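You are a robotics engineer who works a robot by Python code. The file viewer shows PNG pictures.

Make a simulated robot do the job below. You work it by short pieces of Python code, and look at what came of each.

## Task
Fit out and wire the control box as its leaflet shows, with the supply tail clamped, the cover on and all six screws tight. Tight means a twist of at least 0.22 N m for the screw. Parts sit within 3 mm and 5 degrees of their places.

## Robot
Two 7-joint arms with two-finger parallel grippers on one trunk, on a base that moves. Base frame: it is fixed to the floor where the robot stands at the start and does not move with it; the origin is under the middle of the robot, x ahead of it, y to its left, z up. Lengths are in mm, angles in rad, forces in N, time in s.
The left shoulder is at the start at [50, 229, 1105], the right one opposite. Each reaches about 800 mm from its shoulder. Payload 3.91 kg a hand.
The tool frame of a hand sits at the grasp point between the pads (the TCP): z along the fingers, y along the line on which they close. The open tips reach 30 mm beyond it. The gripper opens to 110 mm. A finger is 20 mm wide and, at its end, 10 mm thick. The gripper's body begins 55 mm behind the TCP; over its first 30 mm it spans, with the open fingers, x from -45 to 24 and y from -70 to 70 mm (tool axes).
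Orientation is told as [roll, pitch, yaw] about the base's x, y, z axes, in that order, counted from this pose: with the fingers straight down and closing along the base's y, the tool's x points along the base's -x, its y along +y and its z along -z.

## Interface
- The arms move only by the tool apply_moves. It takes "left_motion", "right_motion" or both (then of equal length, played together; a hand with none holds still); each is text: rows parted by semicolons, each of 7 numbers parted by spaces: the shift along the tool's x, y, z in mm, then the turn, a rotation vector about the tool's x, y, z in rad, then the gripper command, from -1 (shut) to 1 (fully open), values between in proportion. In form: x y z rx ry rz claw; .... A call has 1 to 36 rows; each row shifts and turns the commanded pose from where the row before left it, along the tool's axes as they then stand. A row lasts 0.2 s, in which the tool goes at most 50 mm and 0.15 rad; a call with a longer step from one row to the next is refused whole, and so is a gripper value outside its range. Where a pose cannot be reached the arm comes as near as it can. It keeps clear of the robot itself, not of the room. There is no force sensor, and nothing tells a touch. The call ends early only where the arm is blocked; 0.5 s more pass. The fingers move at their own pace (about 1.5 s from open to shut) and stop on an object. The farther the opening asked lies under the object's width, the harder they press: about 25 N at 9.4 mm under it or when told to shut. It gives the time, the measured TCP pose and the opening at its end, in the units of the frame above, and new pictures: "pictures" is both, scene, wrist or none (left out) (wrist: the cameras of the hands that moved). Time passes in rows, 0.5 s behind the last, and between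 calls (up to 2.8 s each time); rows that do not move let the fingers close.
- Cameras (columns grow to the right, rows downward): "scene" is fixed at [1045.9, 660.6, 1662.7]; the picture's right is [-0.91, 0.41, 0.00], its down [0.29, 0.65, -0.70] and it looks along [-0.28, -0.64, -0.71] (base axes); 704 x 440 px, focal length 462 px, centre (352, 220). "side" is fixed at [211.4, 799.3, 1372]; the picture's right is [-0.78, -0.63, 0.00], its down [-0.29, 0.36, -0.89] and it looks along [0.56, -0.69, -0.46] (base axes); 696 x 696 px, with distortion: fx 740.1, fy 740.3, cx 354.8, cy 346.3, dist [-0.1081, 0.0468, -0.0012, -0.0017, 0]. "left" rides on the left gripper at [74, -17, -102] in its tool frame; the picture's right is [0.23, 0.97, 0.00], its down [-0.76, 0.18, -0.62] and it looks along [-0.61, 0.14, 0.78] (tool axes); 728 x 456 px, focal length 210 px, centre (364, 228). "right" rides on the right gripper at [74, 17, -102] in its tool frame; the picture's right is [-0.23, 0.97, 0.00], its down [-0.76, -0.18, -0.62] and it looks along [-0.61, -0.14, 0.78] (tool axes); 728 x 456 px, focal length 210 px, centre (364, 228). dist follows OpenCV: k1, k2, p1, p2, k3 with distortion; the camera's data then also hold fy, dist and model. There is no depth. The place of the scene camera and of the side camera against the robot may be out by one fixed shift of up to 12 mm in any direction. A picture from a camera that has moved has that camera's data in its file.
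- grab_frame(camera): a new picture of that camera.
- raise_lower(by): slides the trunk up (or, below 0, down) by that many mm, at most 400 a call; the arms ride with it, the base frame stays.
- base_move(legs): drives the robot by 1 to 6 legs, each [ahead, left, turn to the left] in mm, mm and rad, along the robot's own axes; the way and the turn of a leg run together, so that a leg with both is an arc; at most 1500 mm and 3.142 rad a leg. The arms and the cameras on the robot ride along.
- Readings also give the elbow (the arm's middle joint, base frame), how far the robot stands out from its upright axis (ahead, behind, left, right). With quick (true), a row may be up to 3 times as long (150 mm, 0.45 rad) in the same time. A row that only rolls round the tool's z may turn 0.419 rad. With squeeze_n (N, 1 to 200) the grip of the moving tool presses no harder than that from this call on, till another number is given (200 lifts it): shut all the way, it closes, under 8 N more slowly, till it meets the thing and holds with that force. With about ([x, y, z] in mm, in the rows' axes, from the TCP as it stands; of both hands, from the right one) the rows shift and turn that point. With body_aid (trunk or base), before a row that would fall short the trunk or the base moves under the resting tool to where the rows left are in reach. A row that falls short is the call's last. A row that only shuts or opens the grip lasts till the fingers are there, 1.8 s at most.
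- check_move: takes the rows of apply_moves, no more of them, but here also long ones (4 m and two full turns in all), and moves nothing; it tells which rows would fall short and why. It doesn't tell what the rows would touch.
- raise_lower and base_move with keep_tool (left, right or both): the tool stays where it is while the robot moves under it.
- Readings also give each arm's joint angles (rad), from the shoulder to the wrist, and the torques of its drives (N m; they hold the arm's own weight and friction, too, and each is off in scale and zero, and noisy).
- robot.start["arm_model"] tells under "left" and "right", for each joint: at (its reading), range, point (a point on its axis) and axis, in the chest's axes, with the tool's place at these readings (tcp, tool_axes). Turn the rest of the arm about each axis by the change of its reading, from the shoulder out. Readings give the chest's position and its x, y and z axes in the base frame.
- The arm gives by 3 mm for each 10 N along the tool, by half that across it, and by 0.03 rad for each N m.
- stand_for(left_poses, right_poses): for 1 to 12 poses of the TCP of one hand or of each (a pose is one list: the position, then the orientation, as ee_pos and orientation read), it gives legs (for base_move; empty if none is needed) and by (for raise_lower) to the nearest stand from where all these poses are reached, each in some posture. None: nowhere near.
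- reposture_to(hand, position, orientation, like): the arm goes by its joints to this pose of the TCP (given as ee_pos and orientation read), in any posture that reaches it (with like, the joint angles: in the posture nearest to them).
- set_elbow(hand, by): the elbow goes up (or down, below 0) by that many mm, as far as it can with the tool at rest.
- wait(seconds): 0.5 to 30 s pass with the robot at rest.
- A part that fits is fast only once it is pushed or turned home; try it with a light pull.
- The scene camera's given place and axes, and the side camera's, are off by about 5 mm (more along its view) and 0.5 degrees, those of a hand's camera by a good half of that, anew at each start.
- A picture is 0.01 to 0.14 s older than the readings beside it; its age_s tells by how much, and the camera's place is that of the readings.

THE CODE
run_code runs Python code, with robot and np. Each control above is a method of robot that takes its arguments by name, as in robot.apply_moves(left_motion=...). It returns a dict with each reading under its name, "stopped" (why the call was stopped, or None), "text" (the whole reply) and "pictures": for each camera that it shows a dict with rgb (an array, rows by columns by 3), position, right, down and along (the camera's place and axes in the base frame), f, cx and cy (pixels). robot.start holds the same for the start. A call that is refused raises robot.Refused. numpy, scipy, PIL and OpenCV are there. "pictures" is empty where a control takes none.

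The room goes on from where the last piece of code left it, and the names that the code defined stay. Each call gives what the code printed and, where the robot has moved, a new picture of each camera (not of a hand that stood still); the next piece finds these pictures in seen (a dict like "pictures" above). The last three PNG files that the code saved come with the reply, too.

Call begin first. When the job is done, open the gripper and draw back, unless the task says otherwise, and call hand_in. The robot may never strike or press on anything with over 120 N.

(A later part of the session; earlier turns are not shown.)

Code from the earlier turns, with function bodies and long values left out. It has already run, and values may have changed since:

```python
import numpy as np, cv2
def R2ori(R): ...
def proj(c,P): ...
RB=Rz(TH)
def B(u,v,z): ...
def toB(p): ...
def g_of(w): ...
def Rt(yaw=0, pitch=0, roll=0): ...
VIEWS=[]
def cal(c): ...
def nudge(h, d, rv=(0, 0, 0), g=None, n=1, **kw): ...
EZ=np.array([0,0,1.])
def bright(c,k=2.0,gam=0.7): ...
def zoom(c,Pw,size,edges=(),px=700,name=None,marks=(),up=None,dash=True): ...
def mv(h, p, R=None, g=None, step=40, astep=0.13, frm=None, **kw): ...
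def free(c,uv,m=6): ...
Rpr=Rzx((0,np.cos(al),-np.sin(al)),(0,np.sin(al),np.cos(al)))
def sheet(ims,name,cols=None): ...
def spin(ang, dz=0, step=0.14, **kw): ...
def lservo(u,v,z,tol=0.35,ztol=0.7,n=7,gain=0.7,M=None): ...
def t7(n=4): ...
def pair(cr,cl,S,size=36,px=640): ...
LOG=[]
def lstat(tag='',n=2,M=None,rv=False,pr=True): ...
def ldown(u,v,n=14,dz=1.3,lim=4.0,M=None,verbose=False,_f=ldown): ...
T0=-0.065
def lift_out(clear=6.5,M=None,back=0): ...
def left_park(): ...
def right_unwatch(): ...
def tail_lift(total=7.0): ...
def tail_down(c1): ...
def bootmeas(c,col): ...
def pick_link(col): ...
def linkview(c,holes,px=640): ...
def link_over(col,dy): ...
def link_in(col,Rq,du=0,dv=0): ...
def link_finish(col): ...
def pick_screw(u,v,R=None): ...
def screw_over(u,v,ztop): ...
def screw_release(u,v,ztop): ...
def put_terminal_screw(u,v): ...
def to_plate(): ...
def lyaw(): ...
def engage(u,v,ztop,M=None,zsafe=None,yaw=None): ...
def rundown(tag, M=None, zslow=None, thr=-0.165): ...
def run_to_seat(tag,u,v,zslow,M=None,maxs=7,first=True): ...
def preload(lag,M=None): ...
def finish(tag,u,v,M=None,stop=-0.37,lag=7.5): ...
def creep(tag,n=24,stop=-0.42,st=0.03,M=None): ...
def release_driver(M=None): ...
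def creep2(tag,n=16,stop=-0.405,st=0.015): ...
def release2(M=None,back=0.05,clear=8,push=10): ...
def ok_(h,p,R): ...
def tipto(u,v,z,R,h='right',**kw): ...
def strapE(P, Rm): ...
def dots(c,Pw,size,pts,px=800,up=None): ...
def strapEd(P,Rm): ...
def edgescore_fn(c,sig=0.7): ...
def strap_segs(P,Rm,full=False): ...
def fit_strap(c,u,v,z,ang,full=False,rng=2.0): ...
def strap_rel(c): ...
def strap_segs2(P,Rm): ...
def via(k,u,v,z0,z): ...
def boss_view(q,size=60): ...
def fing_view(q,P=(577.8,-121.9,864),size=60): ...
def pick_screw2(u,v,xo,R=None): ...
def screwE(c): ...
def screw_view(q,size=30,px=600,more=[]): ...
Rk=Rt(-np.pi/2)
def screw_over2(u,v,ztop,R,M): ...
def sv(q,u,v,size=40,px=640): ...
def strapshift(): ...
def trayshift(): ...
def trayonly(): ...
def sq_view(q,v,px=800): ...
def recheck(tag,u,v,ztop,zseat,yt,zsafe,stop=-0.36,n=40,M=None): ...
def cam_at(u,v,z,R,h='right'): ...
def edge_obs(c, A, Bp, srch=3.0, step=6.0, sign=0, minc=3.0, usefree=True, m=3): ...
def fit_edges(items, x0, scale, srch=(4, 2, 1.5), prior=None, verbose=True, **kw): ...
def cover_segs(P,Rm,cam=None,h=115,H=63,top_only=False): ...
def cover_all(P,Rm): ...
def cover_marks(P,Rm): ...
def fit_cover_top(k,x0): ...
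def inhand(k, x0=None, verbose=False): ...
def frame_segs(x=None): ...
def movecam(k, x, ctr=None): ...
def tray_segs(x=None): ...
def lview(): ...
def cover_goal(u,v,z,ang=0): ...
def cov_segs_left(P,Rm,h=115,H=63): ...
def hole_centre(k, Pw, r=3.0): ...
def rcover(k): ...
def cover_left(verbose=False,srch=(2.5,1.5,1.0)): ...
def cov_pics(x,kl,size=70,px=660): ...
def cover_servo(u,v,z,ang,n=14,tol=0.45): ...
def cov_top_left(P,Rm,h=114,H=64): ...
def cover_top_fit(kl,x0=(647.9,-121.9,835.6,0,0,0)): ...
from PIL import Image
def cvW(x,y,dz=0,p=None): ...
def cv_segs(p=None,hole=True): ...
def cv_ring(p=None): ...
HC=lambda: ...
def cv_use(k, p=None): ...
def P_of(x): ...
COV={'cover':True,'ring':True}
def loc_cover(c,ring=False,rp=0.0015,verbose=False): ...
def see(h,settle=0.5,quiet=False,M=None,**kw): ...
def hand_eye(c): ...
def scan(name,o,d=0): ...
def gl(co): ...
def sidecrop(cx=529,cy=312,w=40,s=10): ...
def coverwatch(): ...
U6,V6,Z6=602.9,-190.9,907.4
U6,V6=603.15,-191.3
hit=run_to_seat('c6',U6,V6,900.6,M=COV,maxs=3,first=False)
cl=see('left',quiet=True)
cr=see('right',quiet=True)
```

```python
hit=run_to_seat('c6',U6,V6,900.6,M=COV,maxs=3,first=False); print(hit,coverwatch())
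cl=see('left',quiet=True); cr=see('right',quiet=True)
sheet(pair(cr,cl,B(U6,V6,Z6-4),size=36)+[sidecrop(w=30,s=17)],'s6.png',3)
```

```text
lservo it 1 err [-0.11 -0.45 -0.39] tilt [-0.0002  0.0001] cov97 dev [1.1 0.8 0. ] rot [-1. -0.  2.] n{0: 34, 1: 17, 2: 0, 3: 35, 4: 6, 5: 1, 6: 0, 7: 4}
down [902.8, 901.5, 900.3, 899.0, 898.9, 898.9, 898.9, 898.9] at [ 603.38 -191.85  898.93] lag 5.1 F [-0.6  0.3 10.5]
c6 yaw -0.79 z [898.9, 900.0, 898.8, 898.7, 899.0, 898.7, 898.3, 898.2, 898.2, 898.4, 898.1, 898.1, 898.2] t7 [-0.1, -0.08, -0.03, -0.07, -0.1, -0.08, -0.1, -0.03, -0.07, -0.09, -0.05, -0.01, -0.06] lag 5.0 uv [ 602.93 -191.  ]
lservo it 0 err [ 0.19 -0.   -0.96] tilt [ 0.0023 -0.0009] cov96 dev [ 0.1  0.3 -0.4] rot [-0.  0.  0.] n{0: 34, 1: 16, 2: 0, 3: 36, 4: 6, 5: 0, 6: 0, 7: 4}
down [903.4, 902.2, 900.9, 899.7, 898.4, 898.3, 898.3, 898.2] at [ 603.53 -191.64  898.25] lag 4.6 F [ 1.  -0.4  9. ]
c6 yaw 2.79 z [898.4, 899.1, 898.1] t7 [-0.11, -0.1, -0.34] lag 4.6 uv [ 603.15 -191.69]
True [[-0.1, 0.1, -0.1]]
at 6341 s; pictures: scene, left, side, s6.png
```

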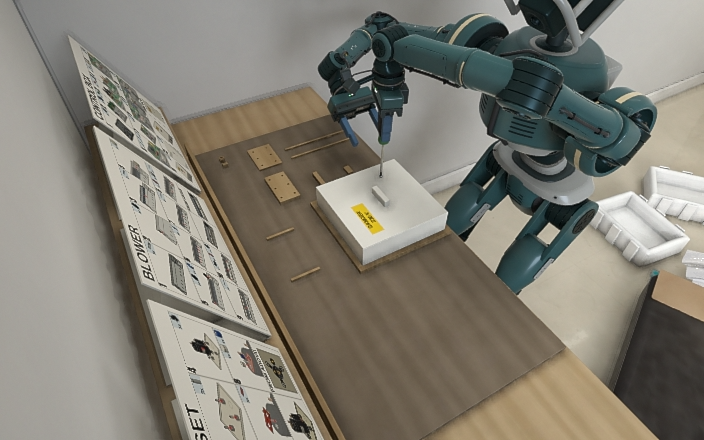

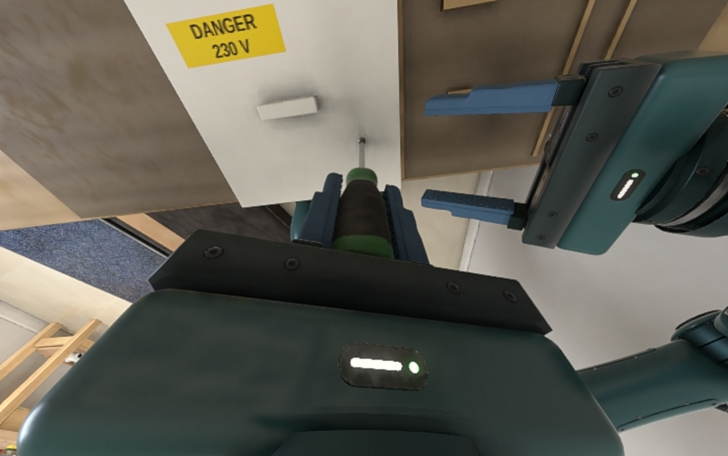

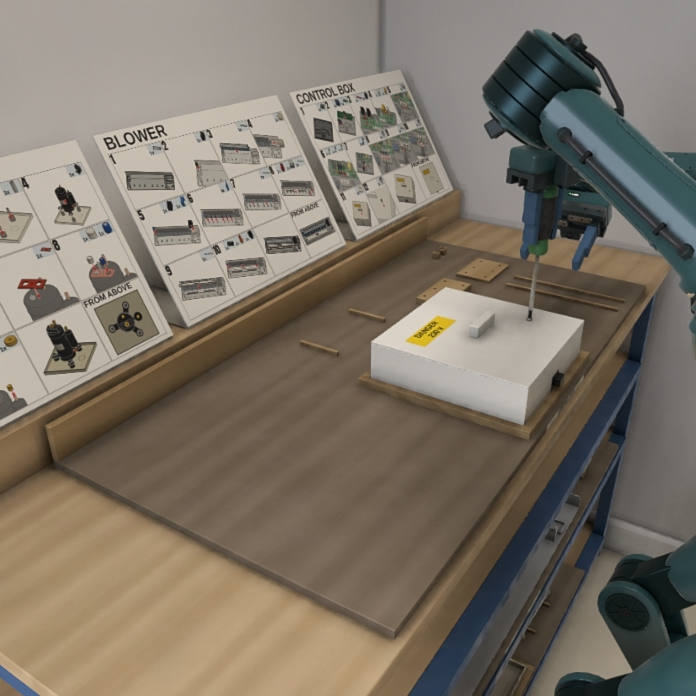

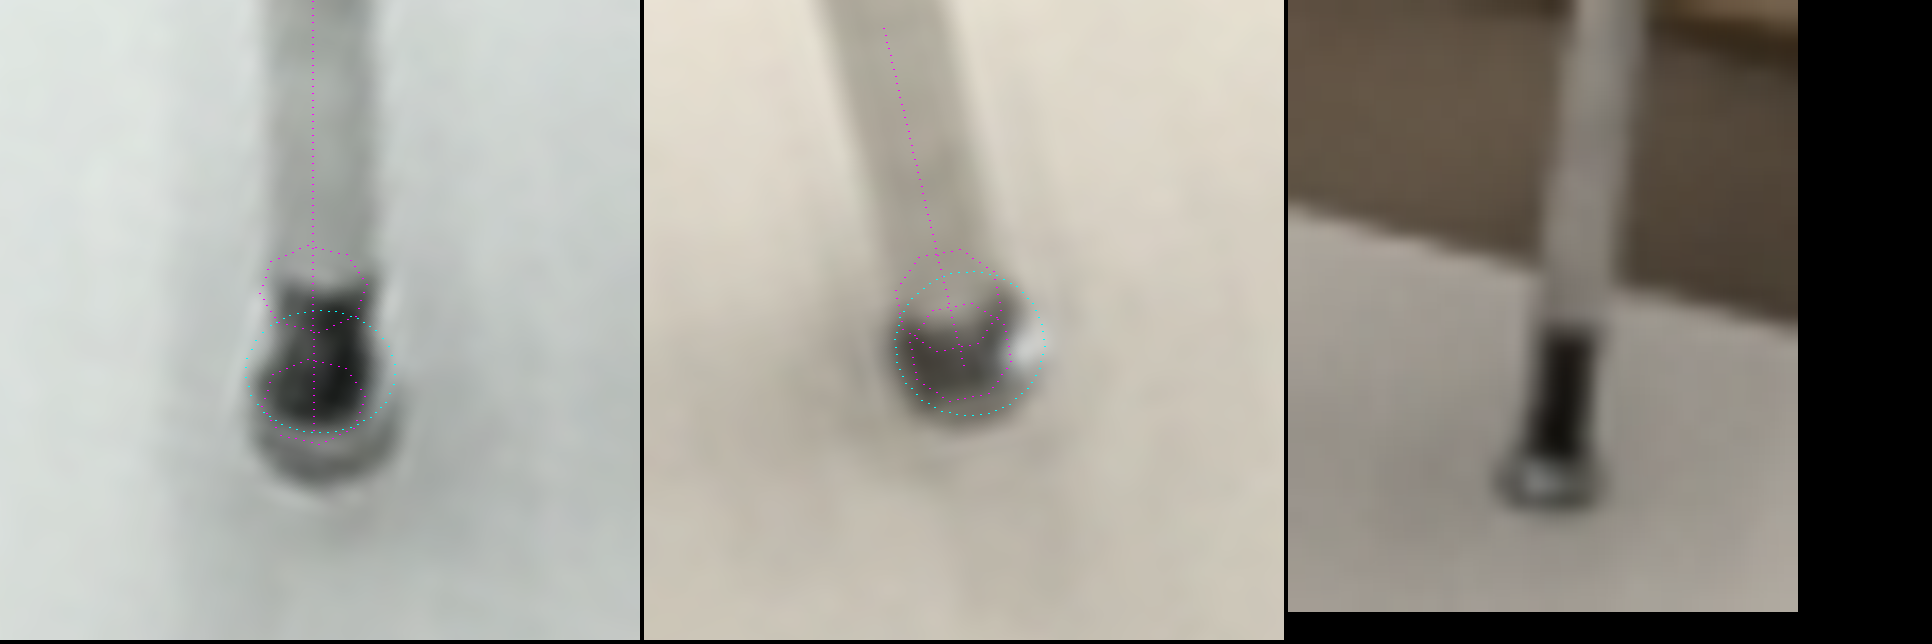

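```python
print(t7(8)[0][6],T0)
tags=[]
for r in LOG:
    if r['tag'] not in tags: tags.append(r['tag'])
print(tags)
for tg in tags:
    rs=[r for r in LOG if r['tag']==tg]
    if len(rs)>15 and tg not in('up','pre','p'):
        print(tg,[(round(r['yaw'],2),round(float(r['t'][2]),1),round(float(r['t7']),2)) for r in rs[-16:]])
```

```text
-0.35624999999999996 -0.065
['s1', 'lift', 's1b', 'pre', 'u1', 'up', 'x', 'p', 'now', 'dn', 'press', 'unl', 'eng', 's2', 's3', 'k1', 'k2', 'c6']
s1 [(-0.8, 854.3, -0.06), (3.56, 854.1, -0.1), (3.17, 854.2, -0.12), (2.78, 854.2, -0.12), (2.39, 854.2, -0.12), (1.99, 854.0, -0.13), (1.6, 853.9, -0.16), (1.21, 854.2, -0.17), (0.81, 854.0, -0.21), (0.01, 854.0, -0.24), (-0.29, 854.0, -0.31), (-0.59, 854.0, -0.27), (2.3, 853.9, -0.22), (2.01, 853.7, -0.36), (1.91, 853.7, -0.33), (1.89, 853.7, -0.49)]
u1 [(1.57, 856.8, -0.06), (2.35, 856.9, -0.05), (3.14, 857.0, -0.03), (3.93, 857.0, -0.04), (-0.0, 857.2, -0.05), (0.78, 857.2, -0.05), (1.57, 857.1, -0.07), (2.36, 857.3, -0.05), (3.14, 857.2, -0.06), (3.93, 857.1, -0.04), (-0.0, 857.2, -0.08), (0.79, 857.3, -0.04), (1.57, 857.2, 0.01), (2.36, 857.3, -0.06), (3.14, 857.3, 0.02), (3.93, 857.1, -0.12)]
s2 [(2.81, 853.9, -0.07), (2.42, 854.1, -0.08), (2.03, 853.9, -0.11), (1.63, 853.7, -0.15), (1.24, 853.8, -0.17), (0.85, 853.9, -0.18), (3.24, 854.0, -0.2), (2.94, 853.8, -0.23), (2.64, 853.8, -0.23), (2.34, 853.8, -0.33), (2.04, 853.9, -0.34), (1.74, 853.8, -0.3), (1.44, 853.7, -0.33), (1.14, 853.7, -0.35), (1.05, 853.8, -0.38), (1.04, 853.7, -0.47)]
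s3 [(2.82, 853.8, -0.04), (2.42, 853.7, -0.07), (2.03, 853.7, -0.07), (1.64, 853.6, -0.11), (1.25, 853.7, -0.12), (0.85, 853.6, -0.16), (0.46, 853.6, -0.17), (0.07, 853.7, -0.19), (2.63, 853.7, -0.26), (2.33, 853.6, -0.22), (2.03, 853.5, -0.31), (1.73, 853.5, -0.33), (1.43, 853.5, -0.38), (1.14, 853.5, -0.31), (0.86, 853.6, -0.34), (0.85, 853.4, -0.37)]
k1 [(-0.72, 863.7, -0.07), (-0.8, 863.8, -0.12), (3.56, 863.6, -0.07), (3.17, 863.6, -0.09), (2.78, 863.8, -0.15), (2.38, 863.5, -0.13), (1.99, 863.4, -0.14), (1.6, 863.5, -0.17), (1.57, 863.4, -0.25), (1.27, 863.1, -0.27), (0.97, 863.4, -0.33), (0.67, 863.4, -0.27), (0.49, 863.4, -0.35), (0.47, 863.3, -0.43), (2.14, 863.0, -0.06), (2.06, 863.0, -0.43)]
k2 [(3.6, 863.4, -0.04), (3.21, 863.1, -0.12), (2.81, 863.4, -0.09), (2.43, 863.4, -0.14), (2.03, 863.1, -0.11), (1.64, 863.0, -0.14), (1.25, 863.3, -0.18), (1.72, 863.0, -0.26), (1.42, 863.0, -0.29), (1.12, 862.9, -0.23), (0.82, 863.2, -0.35), (0.52, 862.6, -0.41), (0.23, 863.5, -0.33), (0.21, 863.4, -0.38), (1.87, 862.9, -0.1), (1.8, 863.0, -0.35)]
c6 [(3.6, 898.9, -0.1), (3.2, 900.0, -0.07), (2.81, 898.8, -0.03), (2.42, 898.7, -0.07), (2.03, 899.0, -0.1), (1.64, 898.7, -0.07), (1.24, 898.3, -0.1), (0.85, 898.2, -0.03), (0.45, 898.2, -0.07), (0.06, 898.4, -0.09), (-0.33, 898.1, -0.05), (-0.72, 898.1, -0.01), (-0.79, 898.2, -0.06), (3.56, 898.4, -0.11), (3.17, 899.1, -0.1), (2.79, 898.1, -0.34)]
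at 6345 s; pictures: scene, side
```

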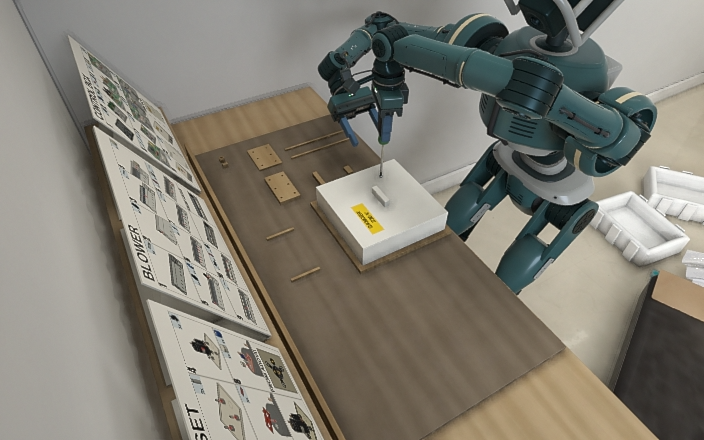

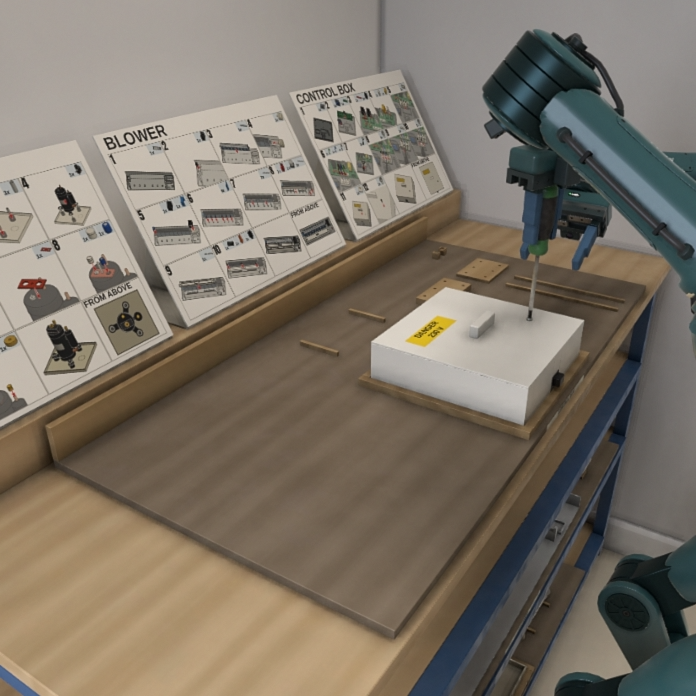

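```python
for tg in ['s2','s3','k1','k2','c6']:
    rs=[r for r in LOG if r['tag']==tg]
    print(tg,[(round(r['yaw'],2),round(float(r['t'][2]),1),round(float(r['t7']),2)) for r in rs]); print()
```

```text
s2 [(3.91, 857.6, -0.06), (3.13, 857.9, -0.07), (2.34, 856.8, -0.01), (1.56, 856.7, -0.05), (0.77, 856.7, -0.02), (-0.01, 856.5, -0.03), (-0.8, 856.6, -0.08), (3.56, 856.5, -0.08), (2.77, 856.3, -0.1), (1.99, 856.2, -0.07), (1.2, 856.2, -0.08), (0.42, 856.1, -0.11), (-0.37, 856.2, -0.08), (-0.8, 855.9, 0.01), (3.56, 855.8, -0.07), (2.77, 855.5, -0.1), (1.99, 855.4, -0.09), (1.2, 855.6, -0.02), (0.42, 855.6, -0.06), (-0.37, 855.4, -0.01), (-0.8, 855.4, -0.11), (3.56, 855.2, -0.08), (2.77, 854.9, -0.04), (1.99, 854.9, -0.12), (1.2, 854.9, -0.07), (0.42, 854.8, -0.12), (-0.37, 855.1, -0.05), (-0.8, 854.7, -0.03), (3.56, 854.6, -0.1), (3.17, 854.5, -0.08), (2.77, 854.4, -0.07), (2.38, 854.5, -0.06), (1.99, 854.5, -0.09), (1.6, 854.4, -0.08), (1.21, 854.3, -0.08), (0.81, 854.3, -0.04), (0.42, 854.2, -0.08), (0.02, 854.4, -0.07), (-0.37, 854.4, -0.1), (-0.76, 854.2, -0.04), (3.6, 854.1, -0.07), (3.21, 854.1, -0.07), (2.81, 853.9, -0.07), (2.42, 854.1, -0.08), (2.03, 853.9, -0.11), (1.63, 853.7, -0.15), (1.24, 853.8, -0.17), (0.85, 853.9, -0.18), (3.24, 854.0, -0.2), (2.94, 853.8, -0.23), (2.64, 853.8, -0.23), (2.34, 853.8, -0.33), (2.04, 853.9, -0.34), (1.74, 853.8, -0.3), (1.44, 853.7, -0.33), (1.14, 853.7, -0.35), (1.05, 853.8, -0.38), (1.04, 853.7, -0.47)]

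s3 [(3.92, 857.8, -0.07), (3.13, 857.7, -0.04), (2.34, 856.8, -0.07), (1.56, 856.7, -0.06), (0.77, 856.4, -0.12), (-0.01, 856.5, -0.11), (-0.8, 856.4, -0.1), (3.53, 856.3, -0.1), (2.74, 856.1, -0.09), (1.96, 856.1, -0.04), (1.17, 856.0, -0.05), (0.39, 856.0, -0.1), (-0.39, 855.9, -0.13), (-0.8, 855.7, -0.02), (3.56, 855.7, -0.12), (2.77, 855.6, -0.05), (1.98, 855.4, -0.11), (1.2, 855.5, -0.12), (0.42, 855.2, -0.07), (-0.37, 855.3, -0.14), (-0.8, 855.2, -0.15), (3.56, 855.2, -0.09), (2.77, 855.0, -0.14), (1.99, 854.9, -0.12), (1.2, 854.8, -0.03), (0.42, 854.7, -0.09), (-0.37, 854.7, -0.09), (-0.79, 854.6, -0.04), (3.56, 854.5, -0.14), (3.17, 854.4, -0.09), (2.78, 854.3, -0.11), (2.39, 854.3, -0.08), (1.99, 854.3, -0.13), (1.6, 854.2, -0.08), (1.2, 854.3, -0.1), (0.81, 854.1, -0.09), (0.42, 854.3, -0.1), (0.03, 854.1, -0.08), (-0.36, 854.1, -0.08), (-0.76, 854.0, -0.09), (3.6, 854.0, -0.1), (3.21, 853.8, -0.07), (2.82, 853.8, -0.04), (2.42, 853.7, -0.07), (2.03, 853.7, -0.07), (1.64, 853.6, -0.11), (1.25, 853.7, -0.12), (0.85, 853.6, -0.16), (0.46, 853.6, -0.17), (0.07, 853.7, -0.19), (2.63, 853.7, -0.26), (2.33, 853.6, -0.22), (2.03, 853.5, -0.31), (1.73, 853.5, -0.33), (1.43, 853.5, -0.38), (1.14, 853.5, -0.31), (0.86, 853.6, -0.34), (0.85, 853.4, -0.37)]

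k1 [(3.91, 867.5, -0.1), (3.13, 866.7, -0.04), (2.34, 866.5, -0.06), (1.56, 866.4, -0.09), (0.77, 866.5, -0.08), (-0.01, 866.1, -0.01), (-0.8, 866.1, -0.06), (3.56, 866.1, -0.06), (2.77, 866.1, 0.0), (1.99, 865.6, -0.09), (1.2, 865.6, -0.05), (0.42, 865.8, -0.06), (-0.37, 865.3, -0.1), (-0.8, 865.5, -0.08), (3.56, 865.3, -0.1), (2.78, 865.5, -0.1), (1.99, 865.0, -0.08), (1.21, 864.8, -0.08), (0.42, 865.0, -0.02), (-0.36, 864.5, -0.05), (-0.8, 865.0, -0.04), (3.56, 864.6, -0.05), (2.78, 865.0, -0.07), (1.99, 864.5, -0.13), (1.2, 864.3, -0.05), (0.81, 864.6, -0.09), (0.02, 864.0, -0.09), (-0.37, 864.0, -0.1), (-0.76, 864.4, -0.1), (3.6, 864.0, -0.08), (3.21, 864.2, -0.04), (2.81, 864.2, -0.1), (2.42, 864.0, -0.05), (2.03, 863.9, -0.07), (1.63, 863.8, -0.06), (1.24, 863.7, -0.08), (0.85, 863.8, -0.06), (0.46, 863.9, -0.08), (0.06, 863.5, -0.1), (-0.33, 863.4, -0.08), (-0.72, 863.7, -0.07), (-0.8, 863.8, -0.12), (3.56, 863.6, -0.07), (3.17, 863.6, -0.09), (2.78, 863.8, -0.15), (2.38, 863.5, -0.13), (1.99, 863.4, -0.14), (1.6, 863.5, -0.17), (1.57, 863.4, -0.25), (1.27, 863.1, -0.27), (0.97, 863.4, -0.33), (0.67, 863.4, -0.27), (0.49, 863.4, -0.35), (0.47, 863.3, -0.43), (2.14, 863.0, -0.06), (2.06, 863.0, -0.43)]

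k2 [(3.92, 867.2, -0.08), (3.13, 867.1, -0.08), (2.34, 866.9, -0.09), (1.56, 866.0, -0.03), (0.77, 866.0, -0.05), (-0.01, 866.0, -0.03), (-0.8, 865.7, -0.09), (3.56, 865.7, -0.06), (2.78, 865.6, -0.1), (1.99, 865.4, -0.04), (1.2, 865.4, -0.05), (0.42, 865.4, -0.09), (-0.37, 865.0, -0.03), (-0.8, 865.2, -0.09), (3.56, 865.0, -0.09), (2.78, 865.1, -0.08), (1.99, 864.9, -0.07), (1.21, 864.9, -0.04), (0.42, 864.9, -0.03), (-0.37, 864.7, -0.1), (-0.8, 864.6, -0.03), (3.56, 864.4, -0.07), (2.77, 864.4, 0.0), (1.99, 864.0, -0.02), (1.6, 864.1, -0.07), (1.21, 864.3, -0.08), (0.42, 864.1, -0.06), (0.03, 863.9, -0.04), (-0.37, 864.3, -0.08), (-0.8, 864.1, -0.05), (3.56, 863.7, -0.08), (3.17, 863.7, -0.03), (2.78, 863.8, -0.07), (2.39, 863.6, -0.1), (1.99, 863.8, -0.06), (1.6, 863.5, -0.06), (1.21, 863.5, -0.05), (0.81, 863.4, -0.1), (0.42, 863.9, -0.06), (0.03, 863.6, -0.06), (-0.37, 864.0, -0.11), (-0.76, 863.3, -0.07), (3.6, 863.4, -0.04), (3.21, 863.1, -0.12), (2.81, 863.4, -0.09), (2.43, 863.4, -0.14), (2.03, 863.1, -0.11), (1.64, 863.0, -0.14), (1.25, 863.3, -0.18), (1.72, 863.0, -0.26), (1.42, 863.0, -0.29), (1.12, 862.9, -0.23), (0.82, 863.2, -0.35), (0.52, 862.6, -0.41), (0.23, 863.5, -0.33), (0.21, 863.4, -0.38), (1.87, 862.9, -0.1), (1.8, 863.0, -0.35)]

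c6 [(4.3, 901.6, -0.01), (3.91, 901.3, -0.11), (3.13, 901.4, -0.09), (2.34, 901.2, -0.13), (1.55, 900.3, -0.08), (0.77, 900.6, -0.05), (-0.01, 901.0, -0.03), (-0.8, 900.6, -0.14), (3.53, 900.8, -0.07), (2.75, 900.5, -0.04), (2.35, 900.6, -0.12), (1.56, 900.4, -0.11), (1.17, 900.0, -0.1), (0.78, 900.2, -0.07), (0.39, 900.0, -0.02), (-0.01, 900.3, -0.07), (-0.4, 900.0, -0.1), (-0.79, 899.9, -0.08), (3.57, 900.1, -0.08), (3.17, 900.1, -0.04), (2.78, 900.0, -0.1), (2.39, 899.9, -0.11), (2.0, 900.3, -0.08), (1.61, 900.1, -0.09), (1.21, 899.5, -0.03), (0.82, 899.4, -0.08), (0.42, 899.6, -0.06), (0.03, 899.5, -0.11), (-0.36, 899.3, -0.06), (-0.75, 899.4, -0.09), (-0.8, 899.3, -0.1), (3.56, 899.5, -0.12), (3.17, 899.6, -0.11), (2.78, 899.4, -0.08), (2.38, 899.3, -0.07), (1.99, 899.5, -0.07), (1.6, 899.7, -0.08), (1.2, 899.1, -0.1), (0.81, 898.8, -0.07), (0.42, 898.8, -0.09), (0.03, 898.9, -0.08), (-0.37, 898.8, -0.08), (-0.77, 898.6, -0.08), (3.6, 898.9, -0.1), (3.2, 900.0, -0.07), (2.81, 898.8, -0.03), (2.42, 898.7, -0.07), (2.03, 899.0, -0.1), (1.64, 898.7, -0.07), (1.24, 898.3, -0.1), (0.85, 898.2, -0.03), (0.45, 898.2, -0.07), (0.06, 898.4, -0.09), (-0.33, 898.1, -0.05), (-0.72, 898.1, -0.01), (-0.79, 898.2, -0.06), (3.56, 898.4, -0.11), (3.17, 899.1, -0.1), (2.79, 898.1, -0.34)]
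at 6345 s; pictures: none, as the robot has not moved
```

```python
o=[]
for it in range(10):
    spin(0.015); x=t7(8)[0][6]; o.append((round(lyaw(),3),round(float(x),3)))
    if x<-0.44: break
print(o); r=lstat('c6',n=4); print(coverwatch())
```

```text
[(2.773, -0.355), (2.754, -0.386), (2.742, -0.396), (2.729, -0.397), (2.713, -0.439), (2.699, -0.407), (2.688, -0.444)]
c6 yaw 2.69 q7 0.91 vis [ 602.18 -191.41  898.2 ] lag 4.7 t7 -0.412 w 29.1
[[-0.1, -0.1, -0.1]]
at 6380 s; pictures: scene, left, side
```

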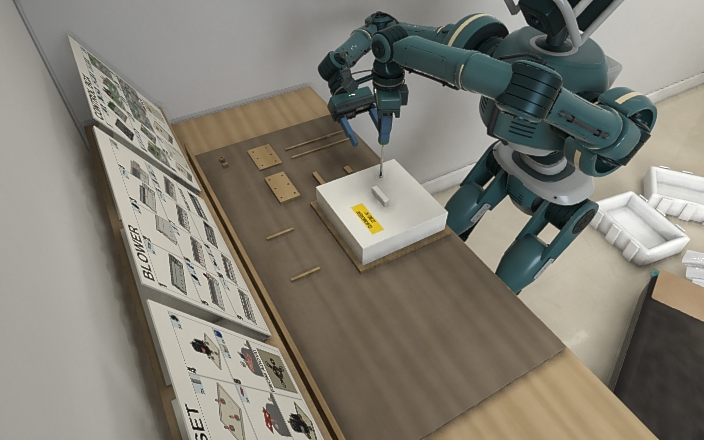

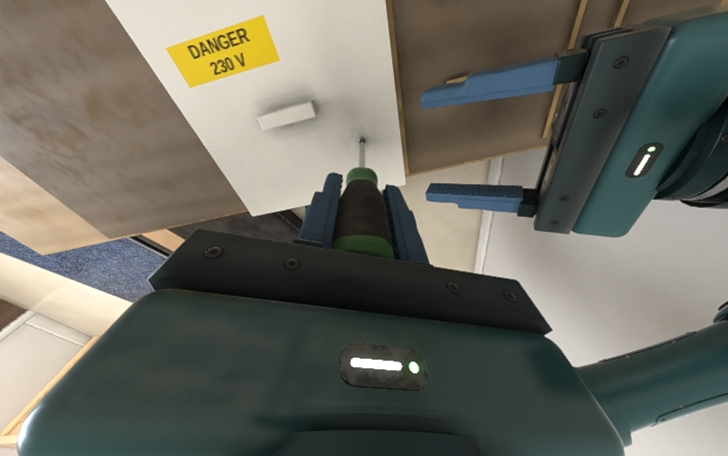

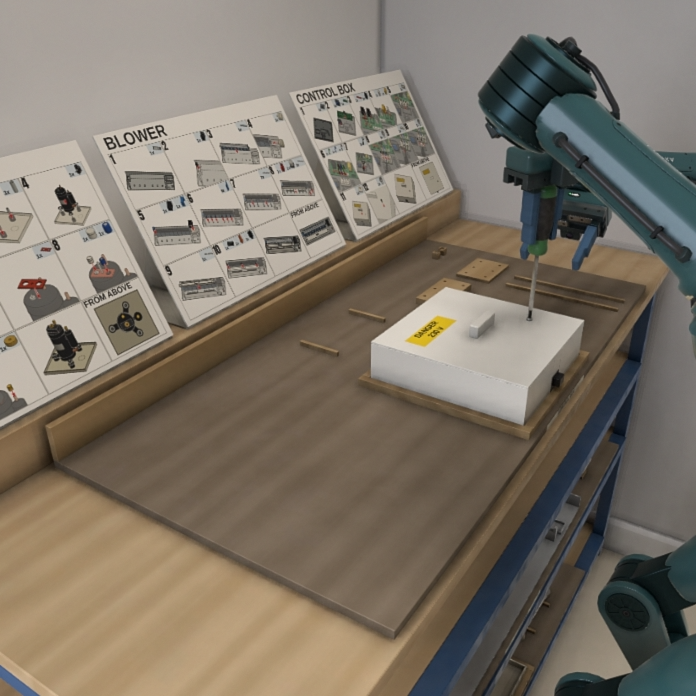

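```python
o=[]
for it in range(14):
    spin(-0.015); x=t7(5)[0][6]; o.append((round(lyaw(),3),round(float(x),3)))
    if x>-0.07: break
print(o)
import glob
print(len(glob.glob('pics/*')), sorted(glob.glob('pics/*'))[-5:])
ims=[]
for i in (2983,2984,2985,2998):
    k=cal(i); ims.append(np.array(Image.fromarray(k['rgb']).resize((1092,684),Image.LANCZOS)))
sheet(ims,'old.png',2)
```

```text
[(2.694, -0.322), (2.702, -0.182), (2.712, -0.102), (2.731, -0.054)]
9190 ['pics/9993_left.png', 'pics/9996_left.json', 'pics/9996_left.png', 'pics/9999_left.json', 'pics/9999_left.png']
at 6392 s; pictures: scene, side, old.png
```

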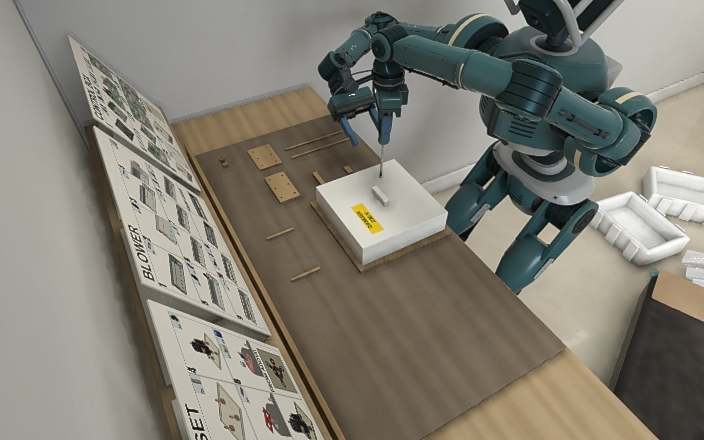

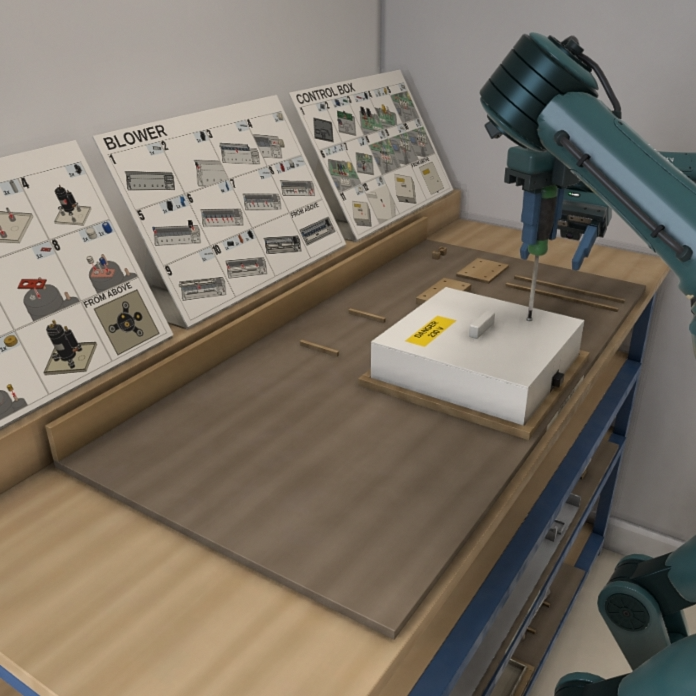

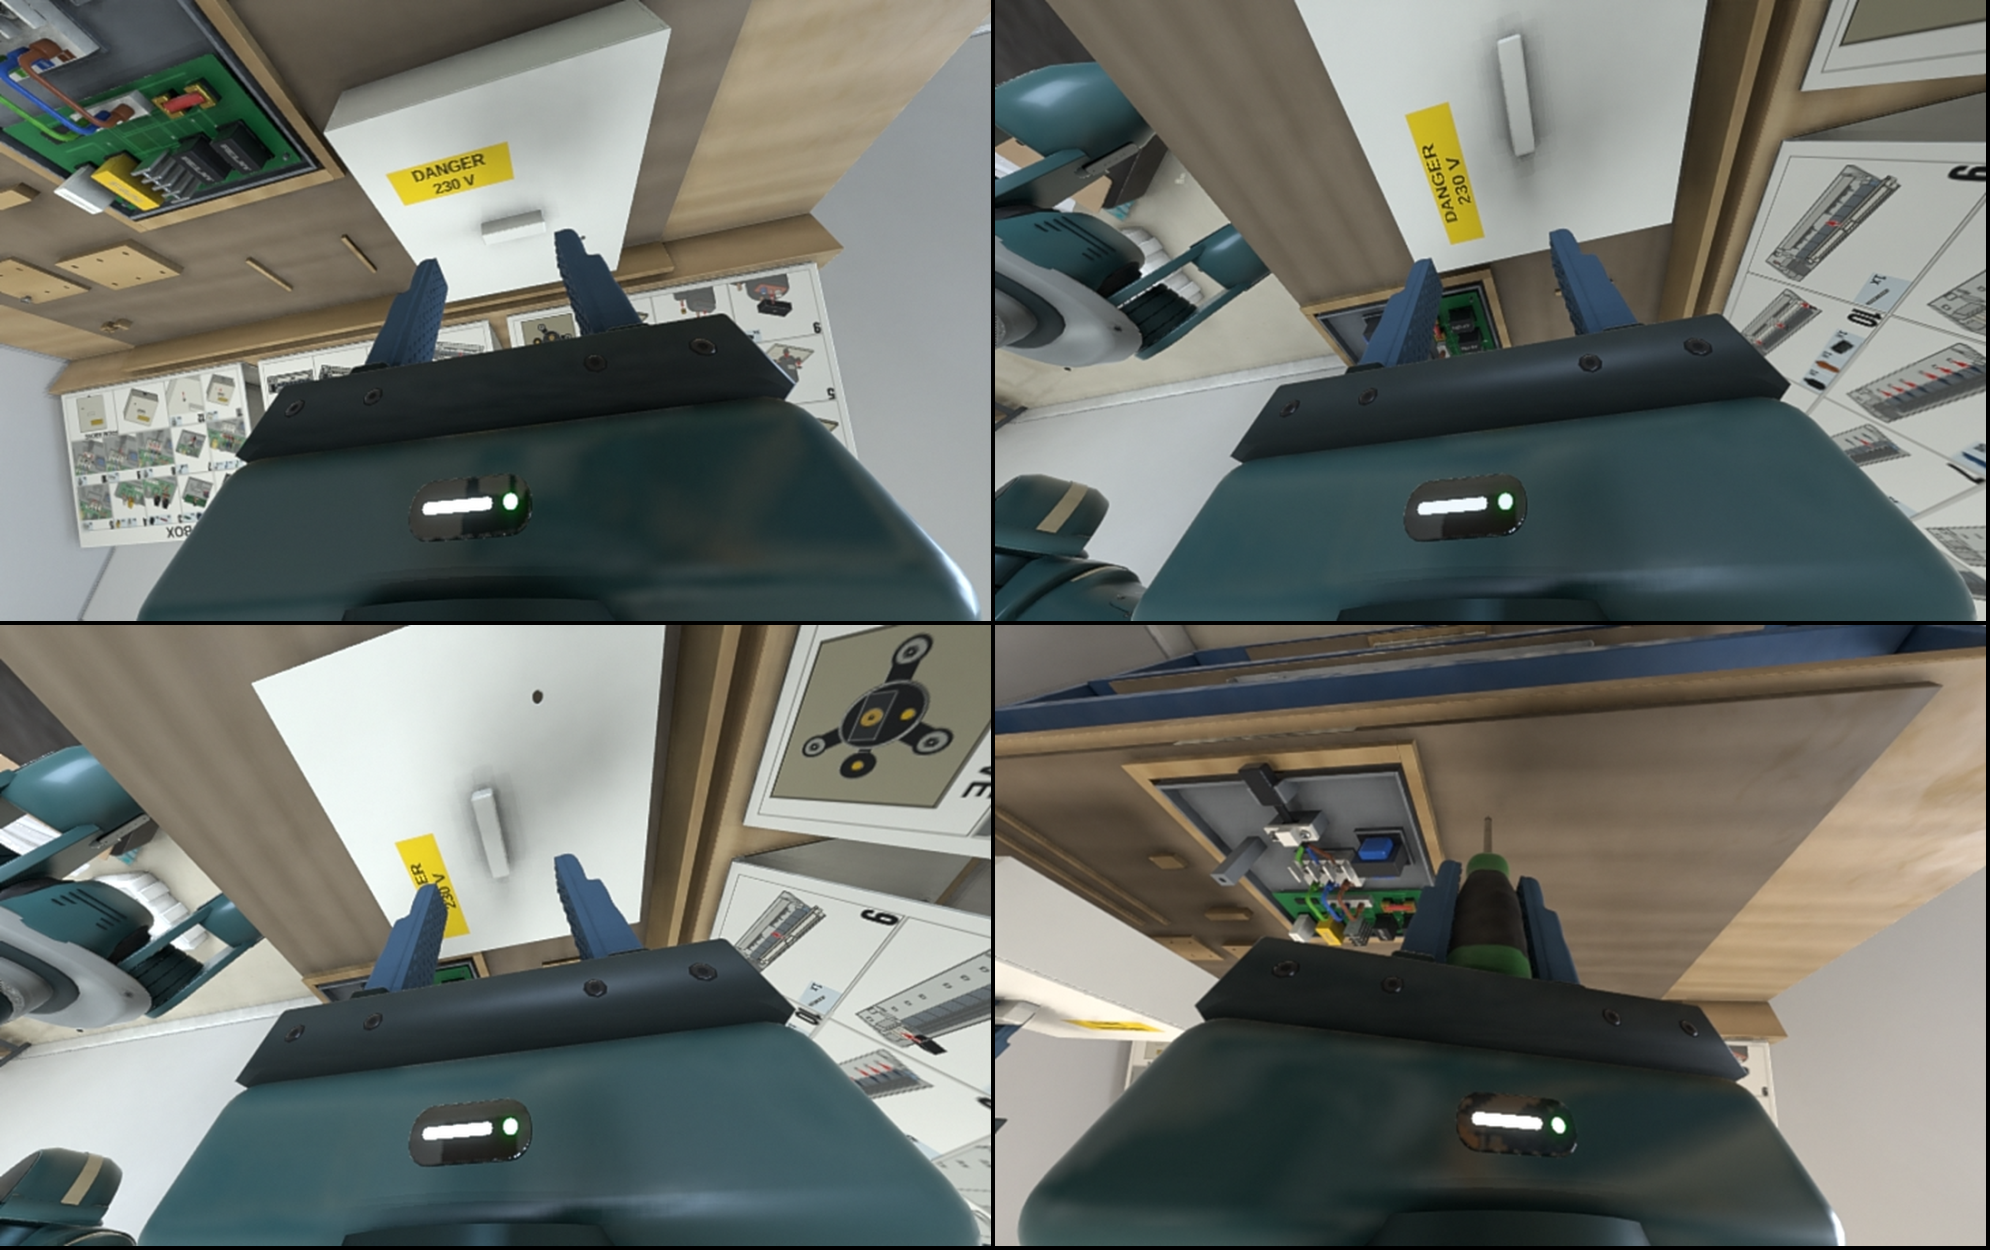

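```python
def vis_box(i):
    k=VIEWS[i]
    if 'hand' not in k: return False
    P=B(648,-122,840); d=P-k['position']
    return d@k['along']>0.75*np.linalg.norm(d) and np.linalg.norm(d)<420 and free(cal(i),proj(cal(i),P)[0],5)
ids=[i for i in range(0,140) if vis_box(i)]; print(ids)
sel=ids[:: max(1,len(ids)//6)][:6]
sheet([zoom(bright(cal(i),1.3,0.85),B(648,-122,845),330,[],620,up=EZ) for i in sel],'old.png',3); print(sel)
```

```text
[8, 11, 12, 13, 14, 15, 16, 17, 18, 19, 20, 21, 22, 23, 24, 36, 54, 55, 56, 57, 58, 59, 60, 61, 62, 63, 64, 76, 77, 78, 79, 80, 81, 82, 83, 84, 85, 86, 87, 88, 89, 90, 91, 92, 93, 94, 95, 96, 98, 99, 100, 102, 111, 128, 129, 130, 131, 132, 133, 134, 135, 136, 137, 138, 139]
[8, 20, 58, 79, 89, 100]
at 6392 s; pictures: old.png
```

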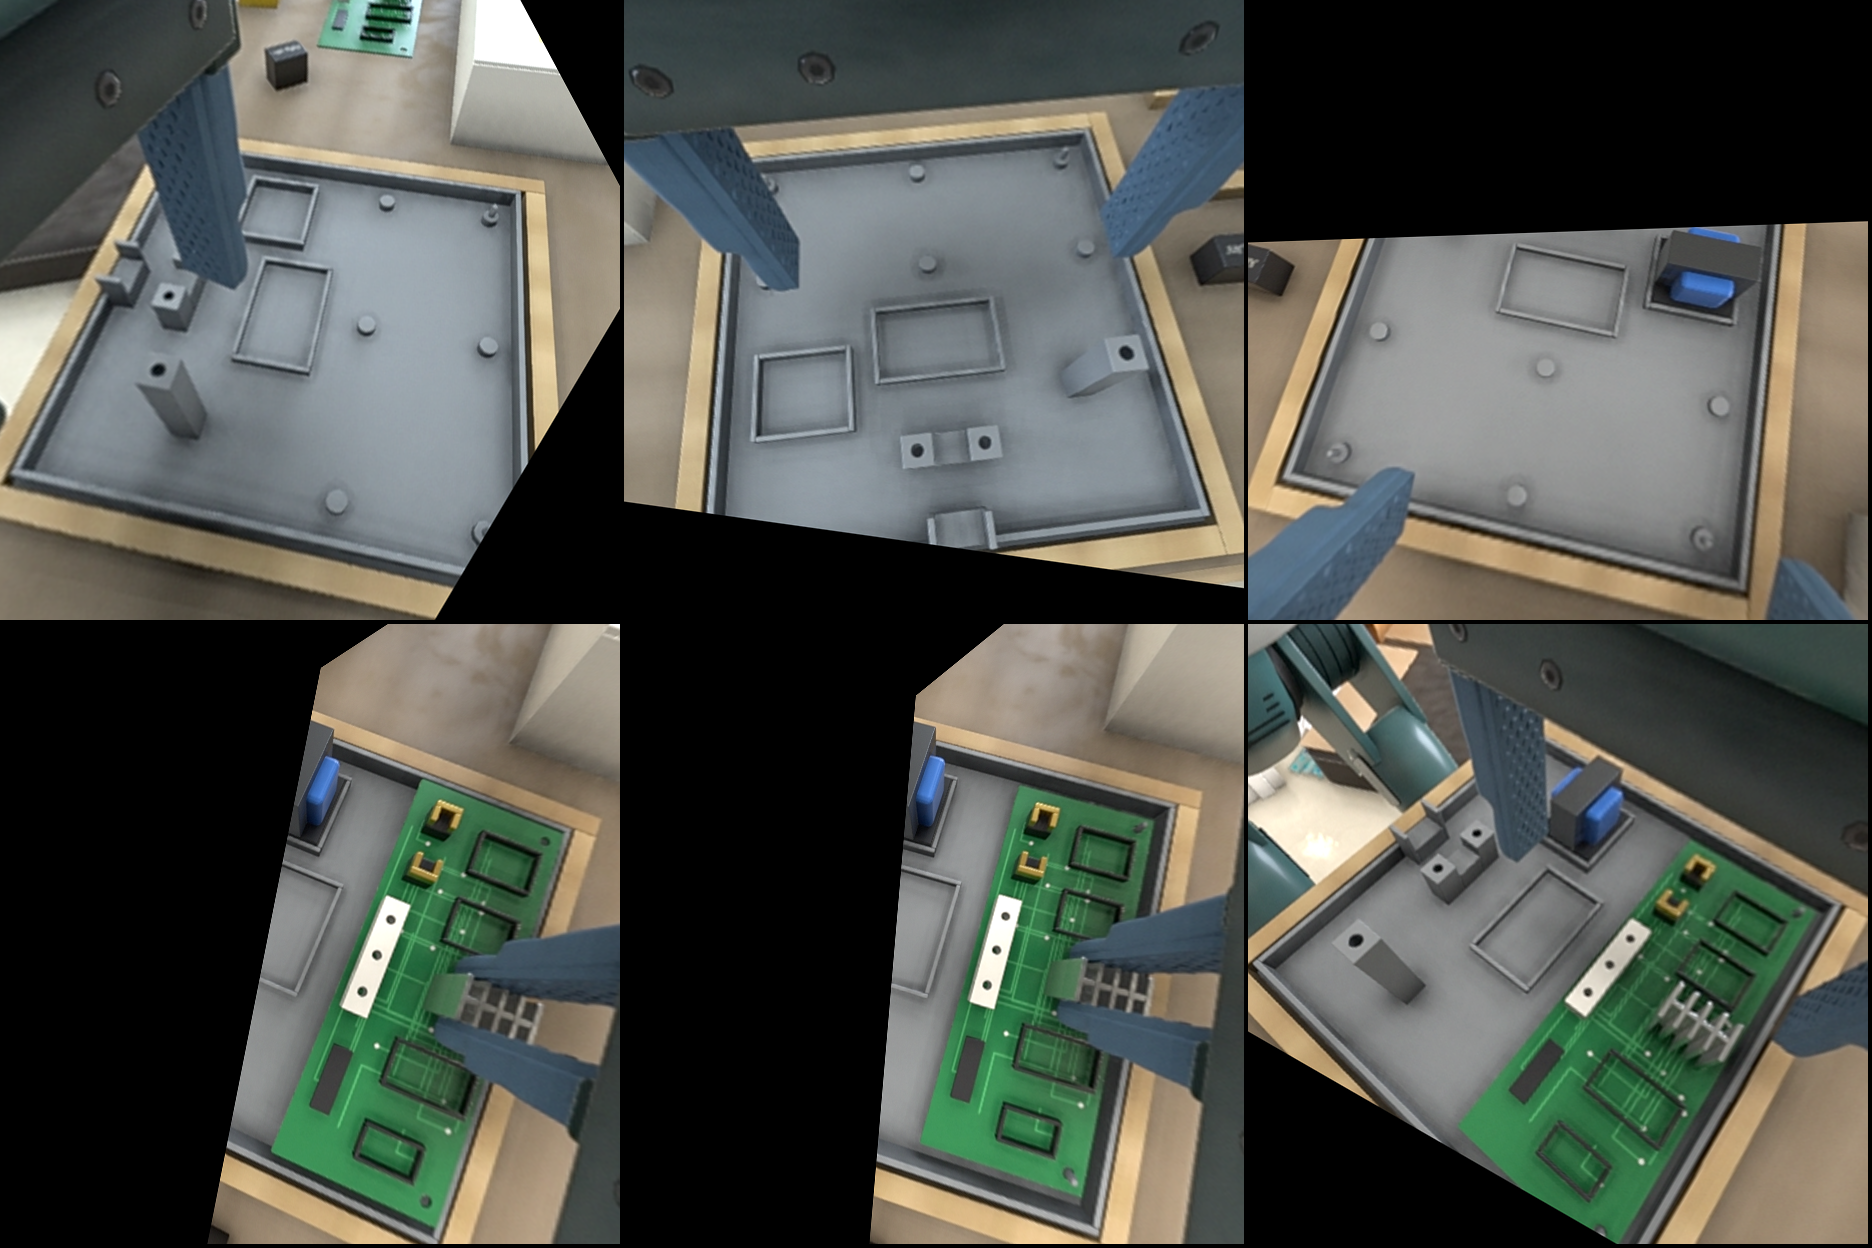

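```python
preload(6.0,COV)
def sweep(st,n,stop=None,avg=4):
    o=[]
    for it in range(n):
        spin(st); x=t7(avg)[0][6]; o.append((round(lyaw(),2),round(float(x-T0),2)))
        if stop is not None and abs(x-T0)>stop: break
    print(o); return o
o1=sweep(-0.03,8,stop=0.5); o2=sweep(-0.08,12,stop=0.5)
r=lstat('c6r',n=2); print(coverwatch())
```

```text
[(2.76, 0.07), (2.79, 0.05), (2.81, 0.07), (2.84, 0.0), (2.88, 0.02), (2.91, 0.13), (2.93, 0.34), (2.96, 0.32)]
[(3.04, 0.25), (3.13, 0.18), (3.21, 0.12), (3.29, -0.01), (3.37, -0.01), (3.45, 0.05), (3.53, -0.0), (3.6, 0.01), (3.69, 0.01), (3.77, 0.02), (3.85, -0.01), (3.93, 0.01)]
c6r yaw 3.93 q7 2.04 vis [ 602.46 -192.36  898.18] lag 6.4 t7 -0.100 w 29.1
[[-0.0, 0.1, -0.1]]
at 6447 s; pictures: scene, left, side
```

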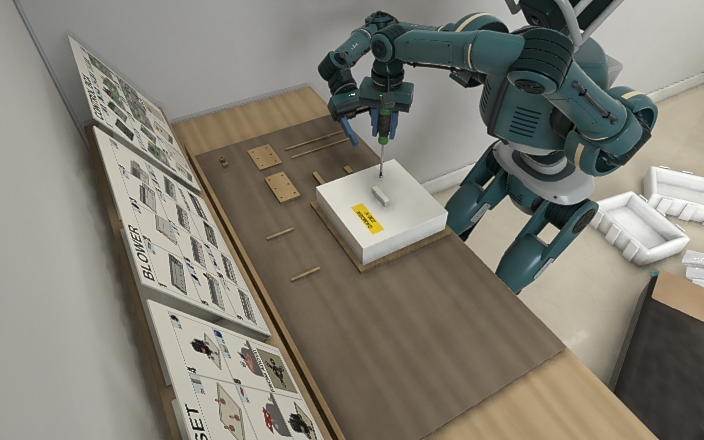

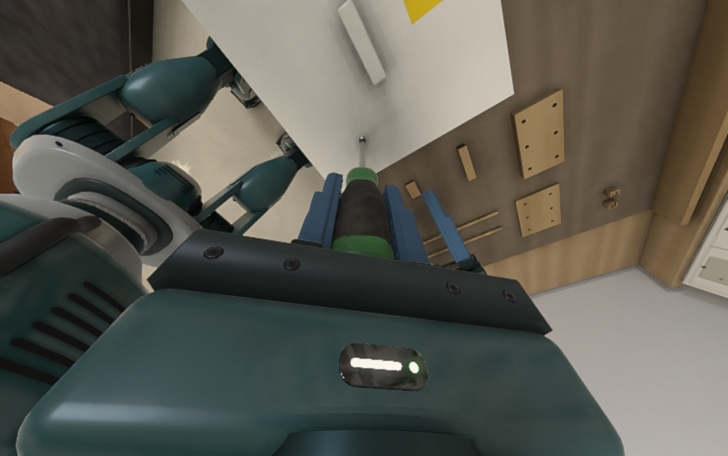

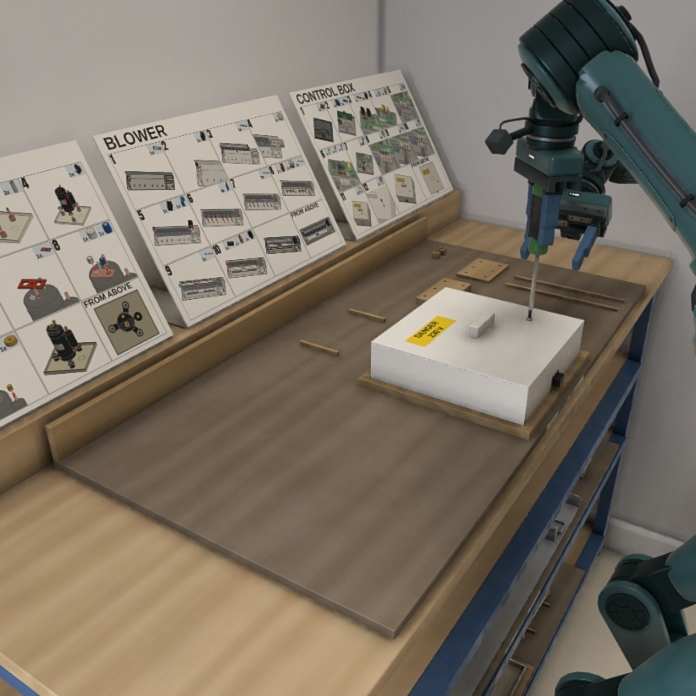

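```python
spin(0.09)
r=lift_out(7.0,COV); nudge('left',(0,0,60),n=4); left_park()
def Rlook(yaw,pitch): return Rt(yaw,pitch)
print(R2ori(RB.T@Rpr), np.round(RB.T@Rt(-np.pi/2,1.07)-RB.T@Rpr,3))
ks=[]
for (u,v,z,pt) in [(648,-330,925,1.3),(648,-340,900,1.5)]:
    R_=Rt(-np.pi/2,pt); print(ok_('right',B(u,v,z),R_))
```

```text
[ 0.          1.07079633 -1.57079633] [[-0.     0.     0.   ]
 [ 0.001  0.    -1.755]
 [-1.755  0.    -0.001]]
every row is in reach
right hand would fall short: row 18 (row 18: joint 3, 6 at its end (1 is at the shoulder); short by 2.0 mm and 0.07 rad; another posture of the arm reaches the last pose; with body_aid the robot looks for a place from which the ro
at 6459 s; pictures: scene, left, side
```

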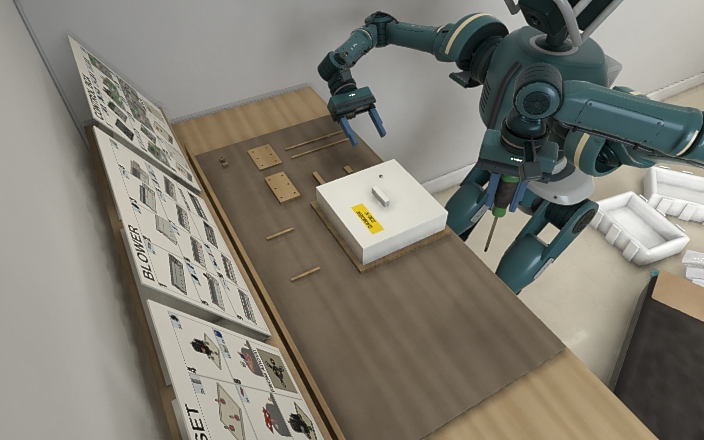

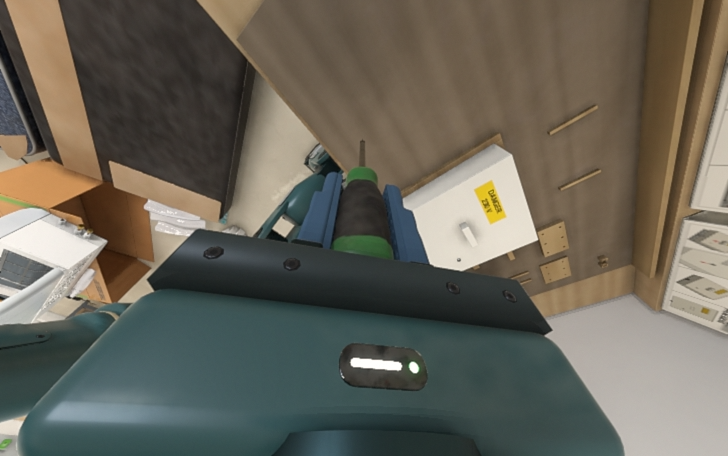

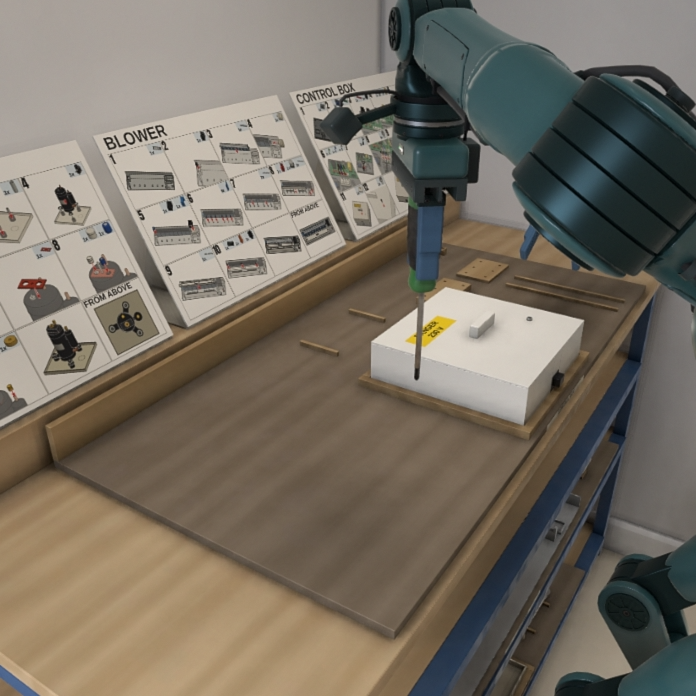

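```python
mv('right',B(603,-275,1010),Rpr); mv('right',B(600,-260,1010),Rk,g=g_of(10))
mv('right',B(470,-150,1000),Rk)
P1=cam_at(455,-50,985,Rk); print(toB(P1),ok_('right',P1,Rk))
mv('right',P1,Rk); f1=see('right',M={})
P2=cam_at(440,-55,940,Rk); print(toB(P2),ok_('right',P2,Rk))
N0=B(534,-122,850)
sheet([zoom(bright(f1,1.3,0.8),N0,90,[],800,up=EZ)],'n.png',1)
```

```text
[ 438. -124.  883.] every row is in reach
view 3305 tcp [ 437.54 -126.21  882.45] ori [ 0.0015  0.0051 -1.5688] w 9.9 
[ 423. -129.  838.] every row is in reach
at 6467 s; pictures: scene, right, side, n.png
```

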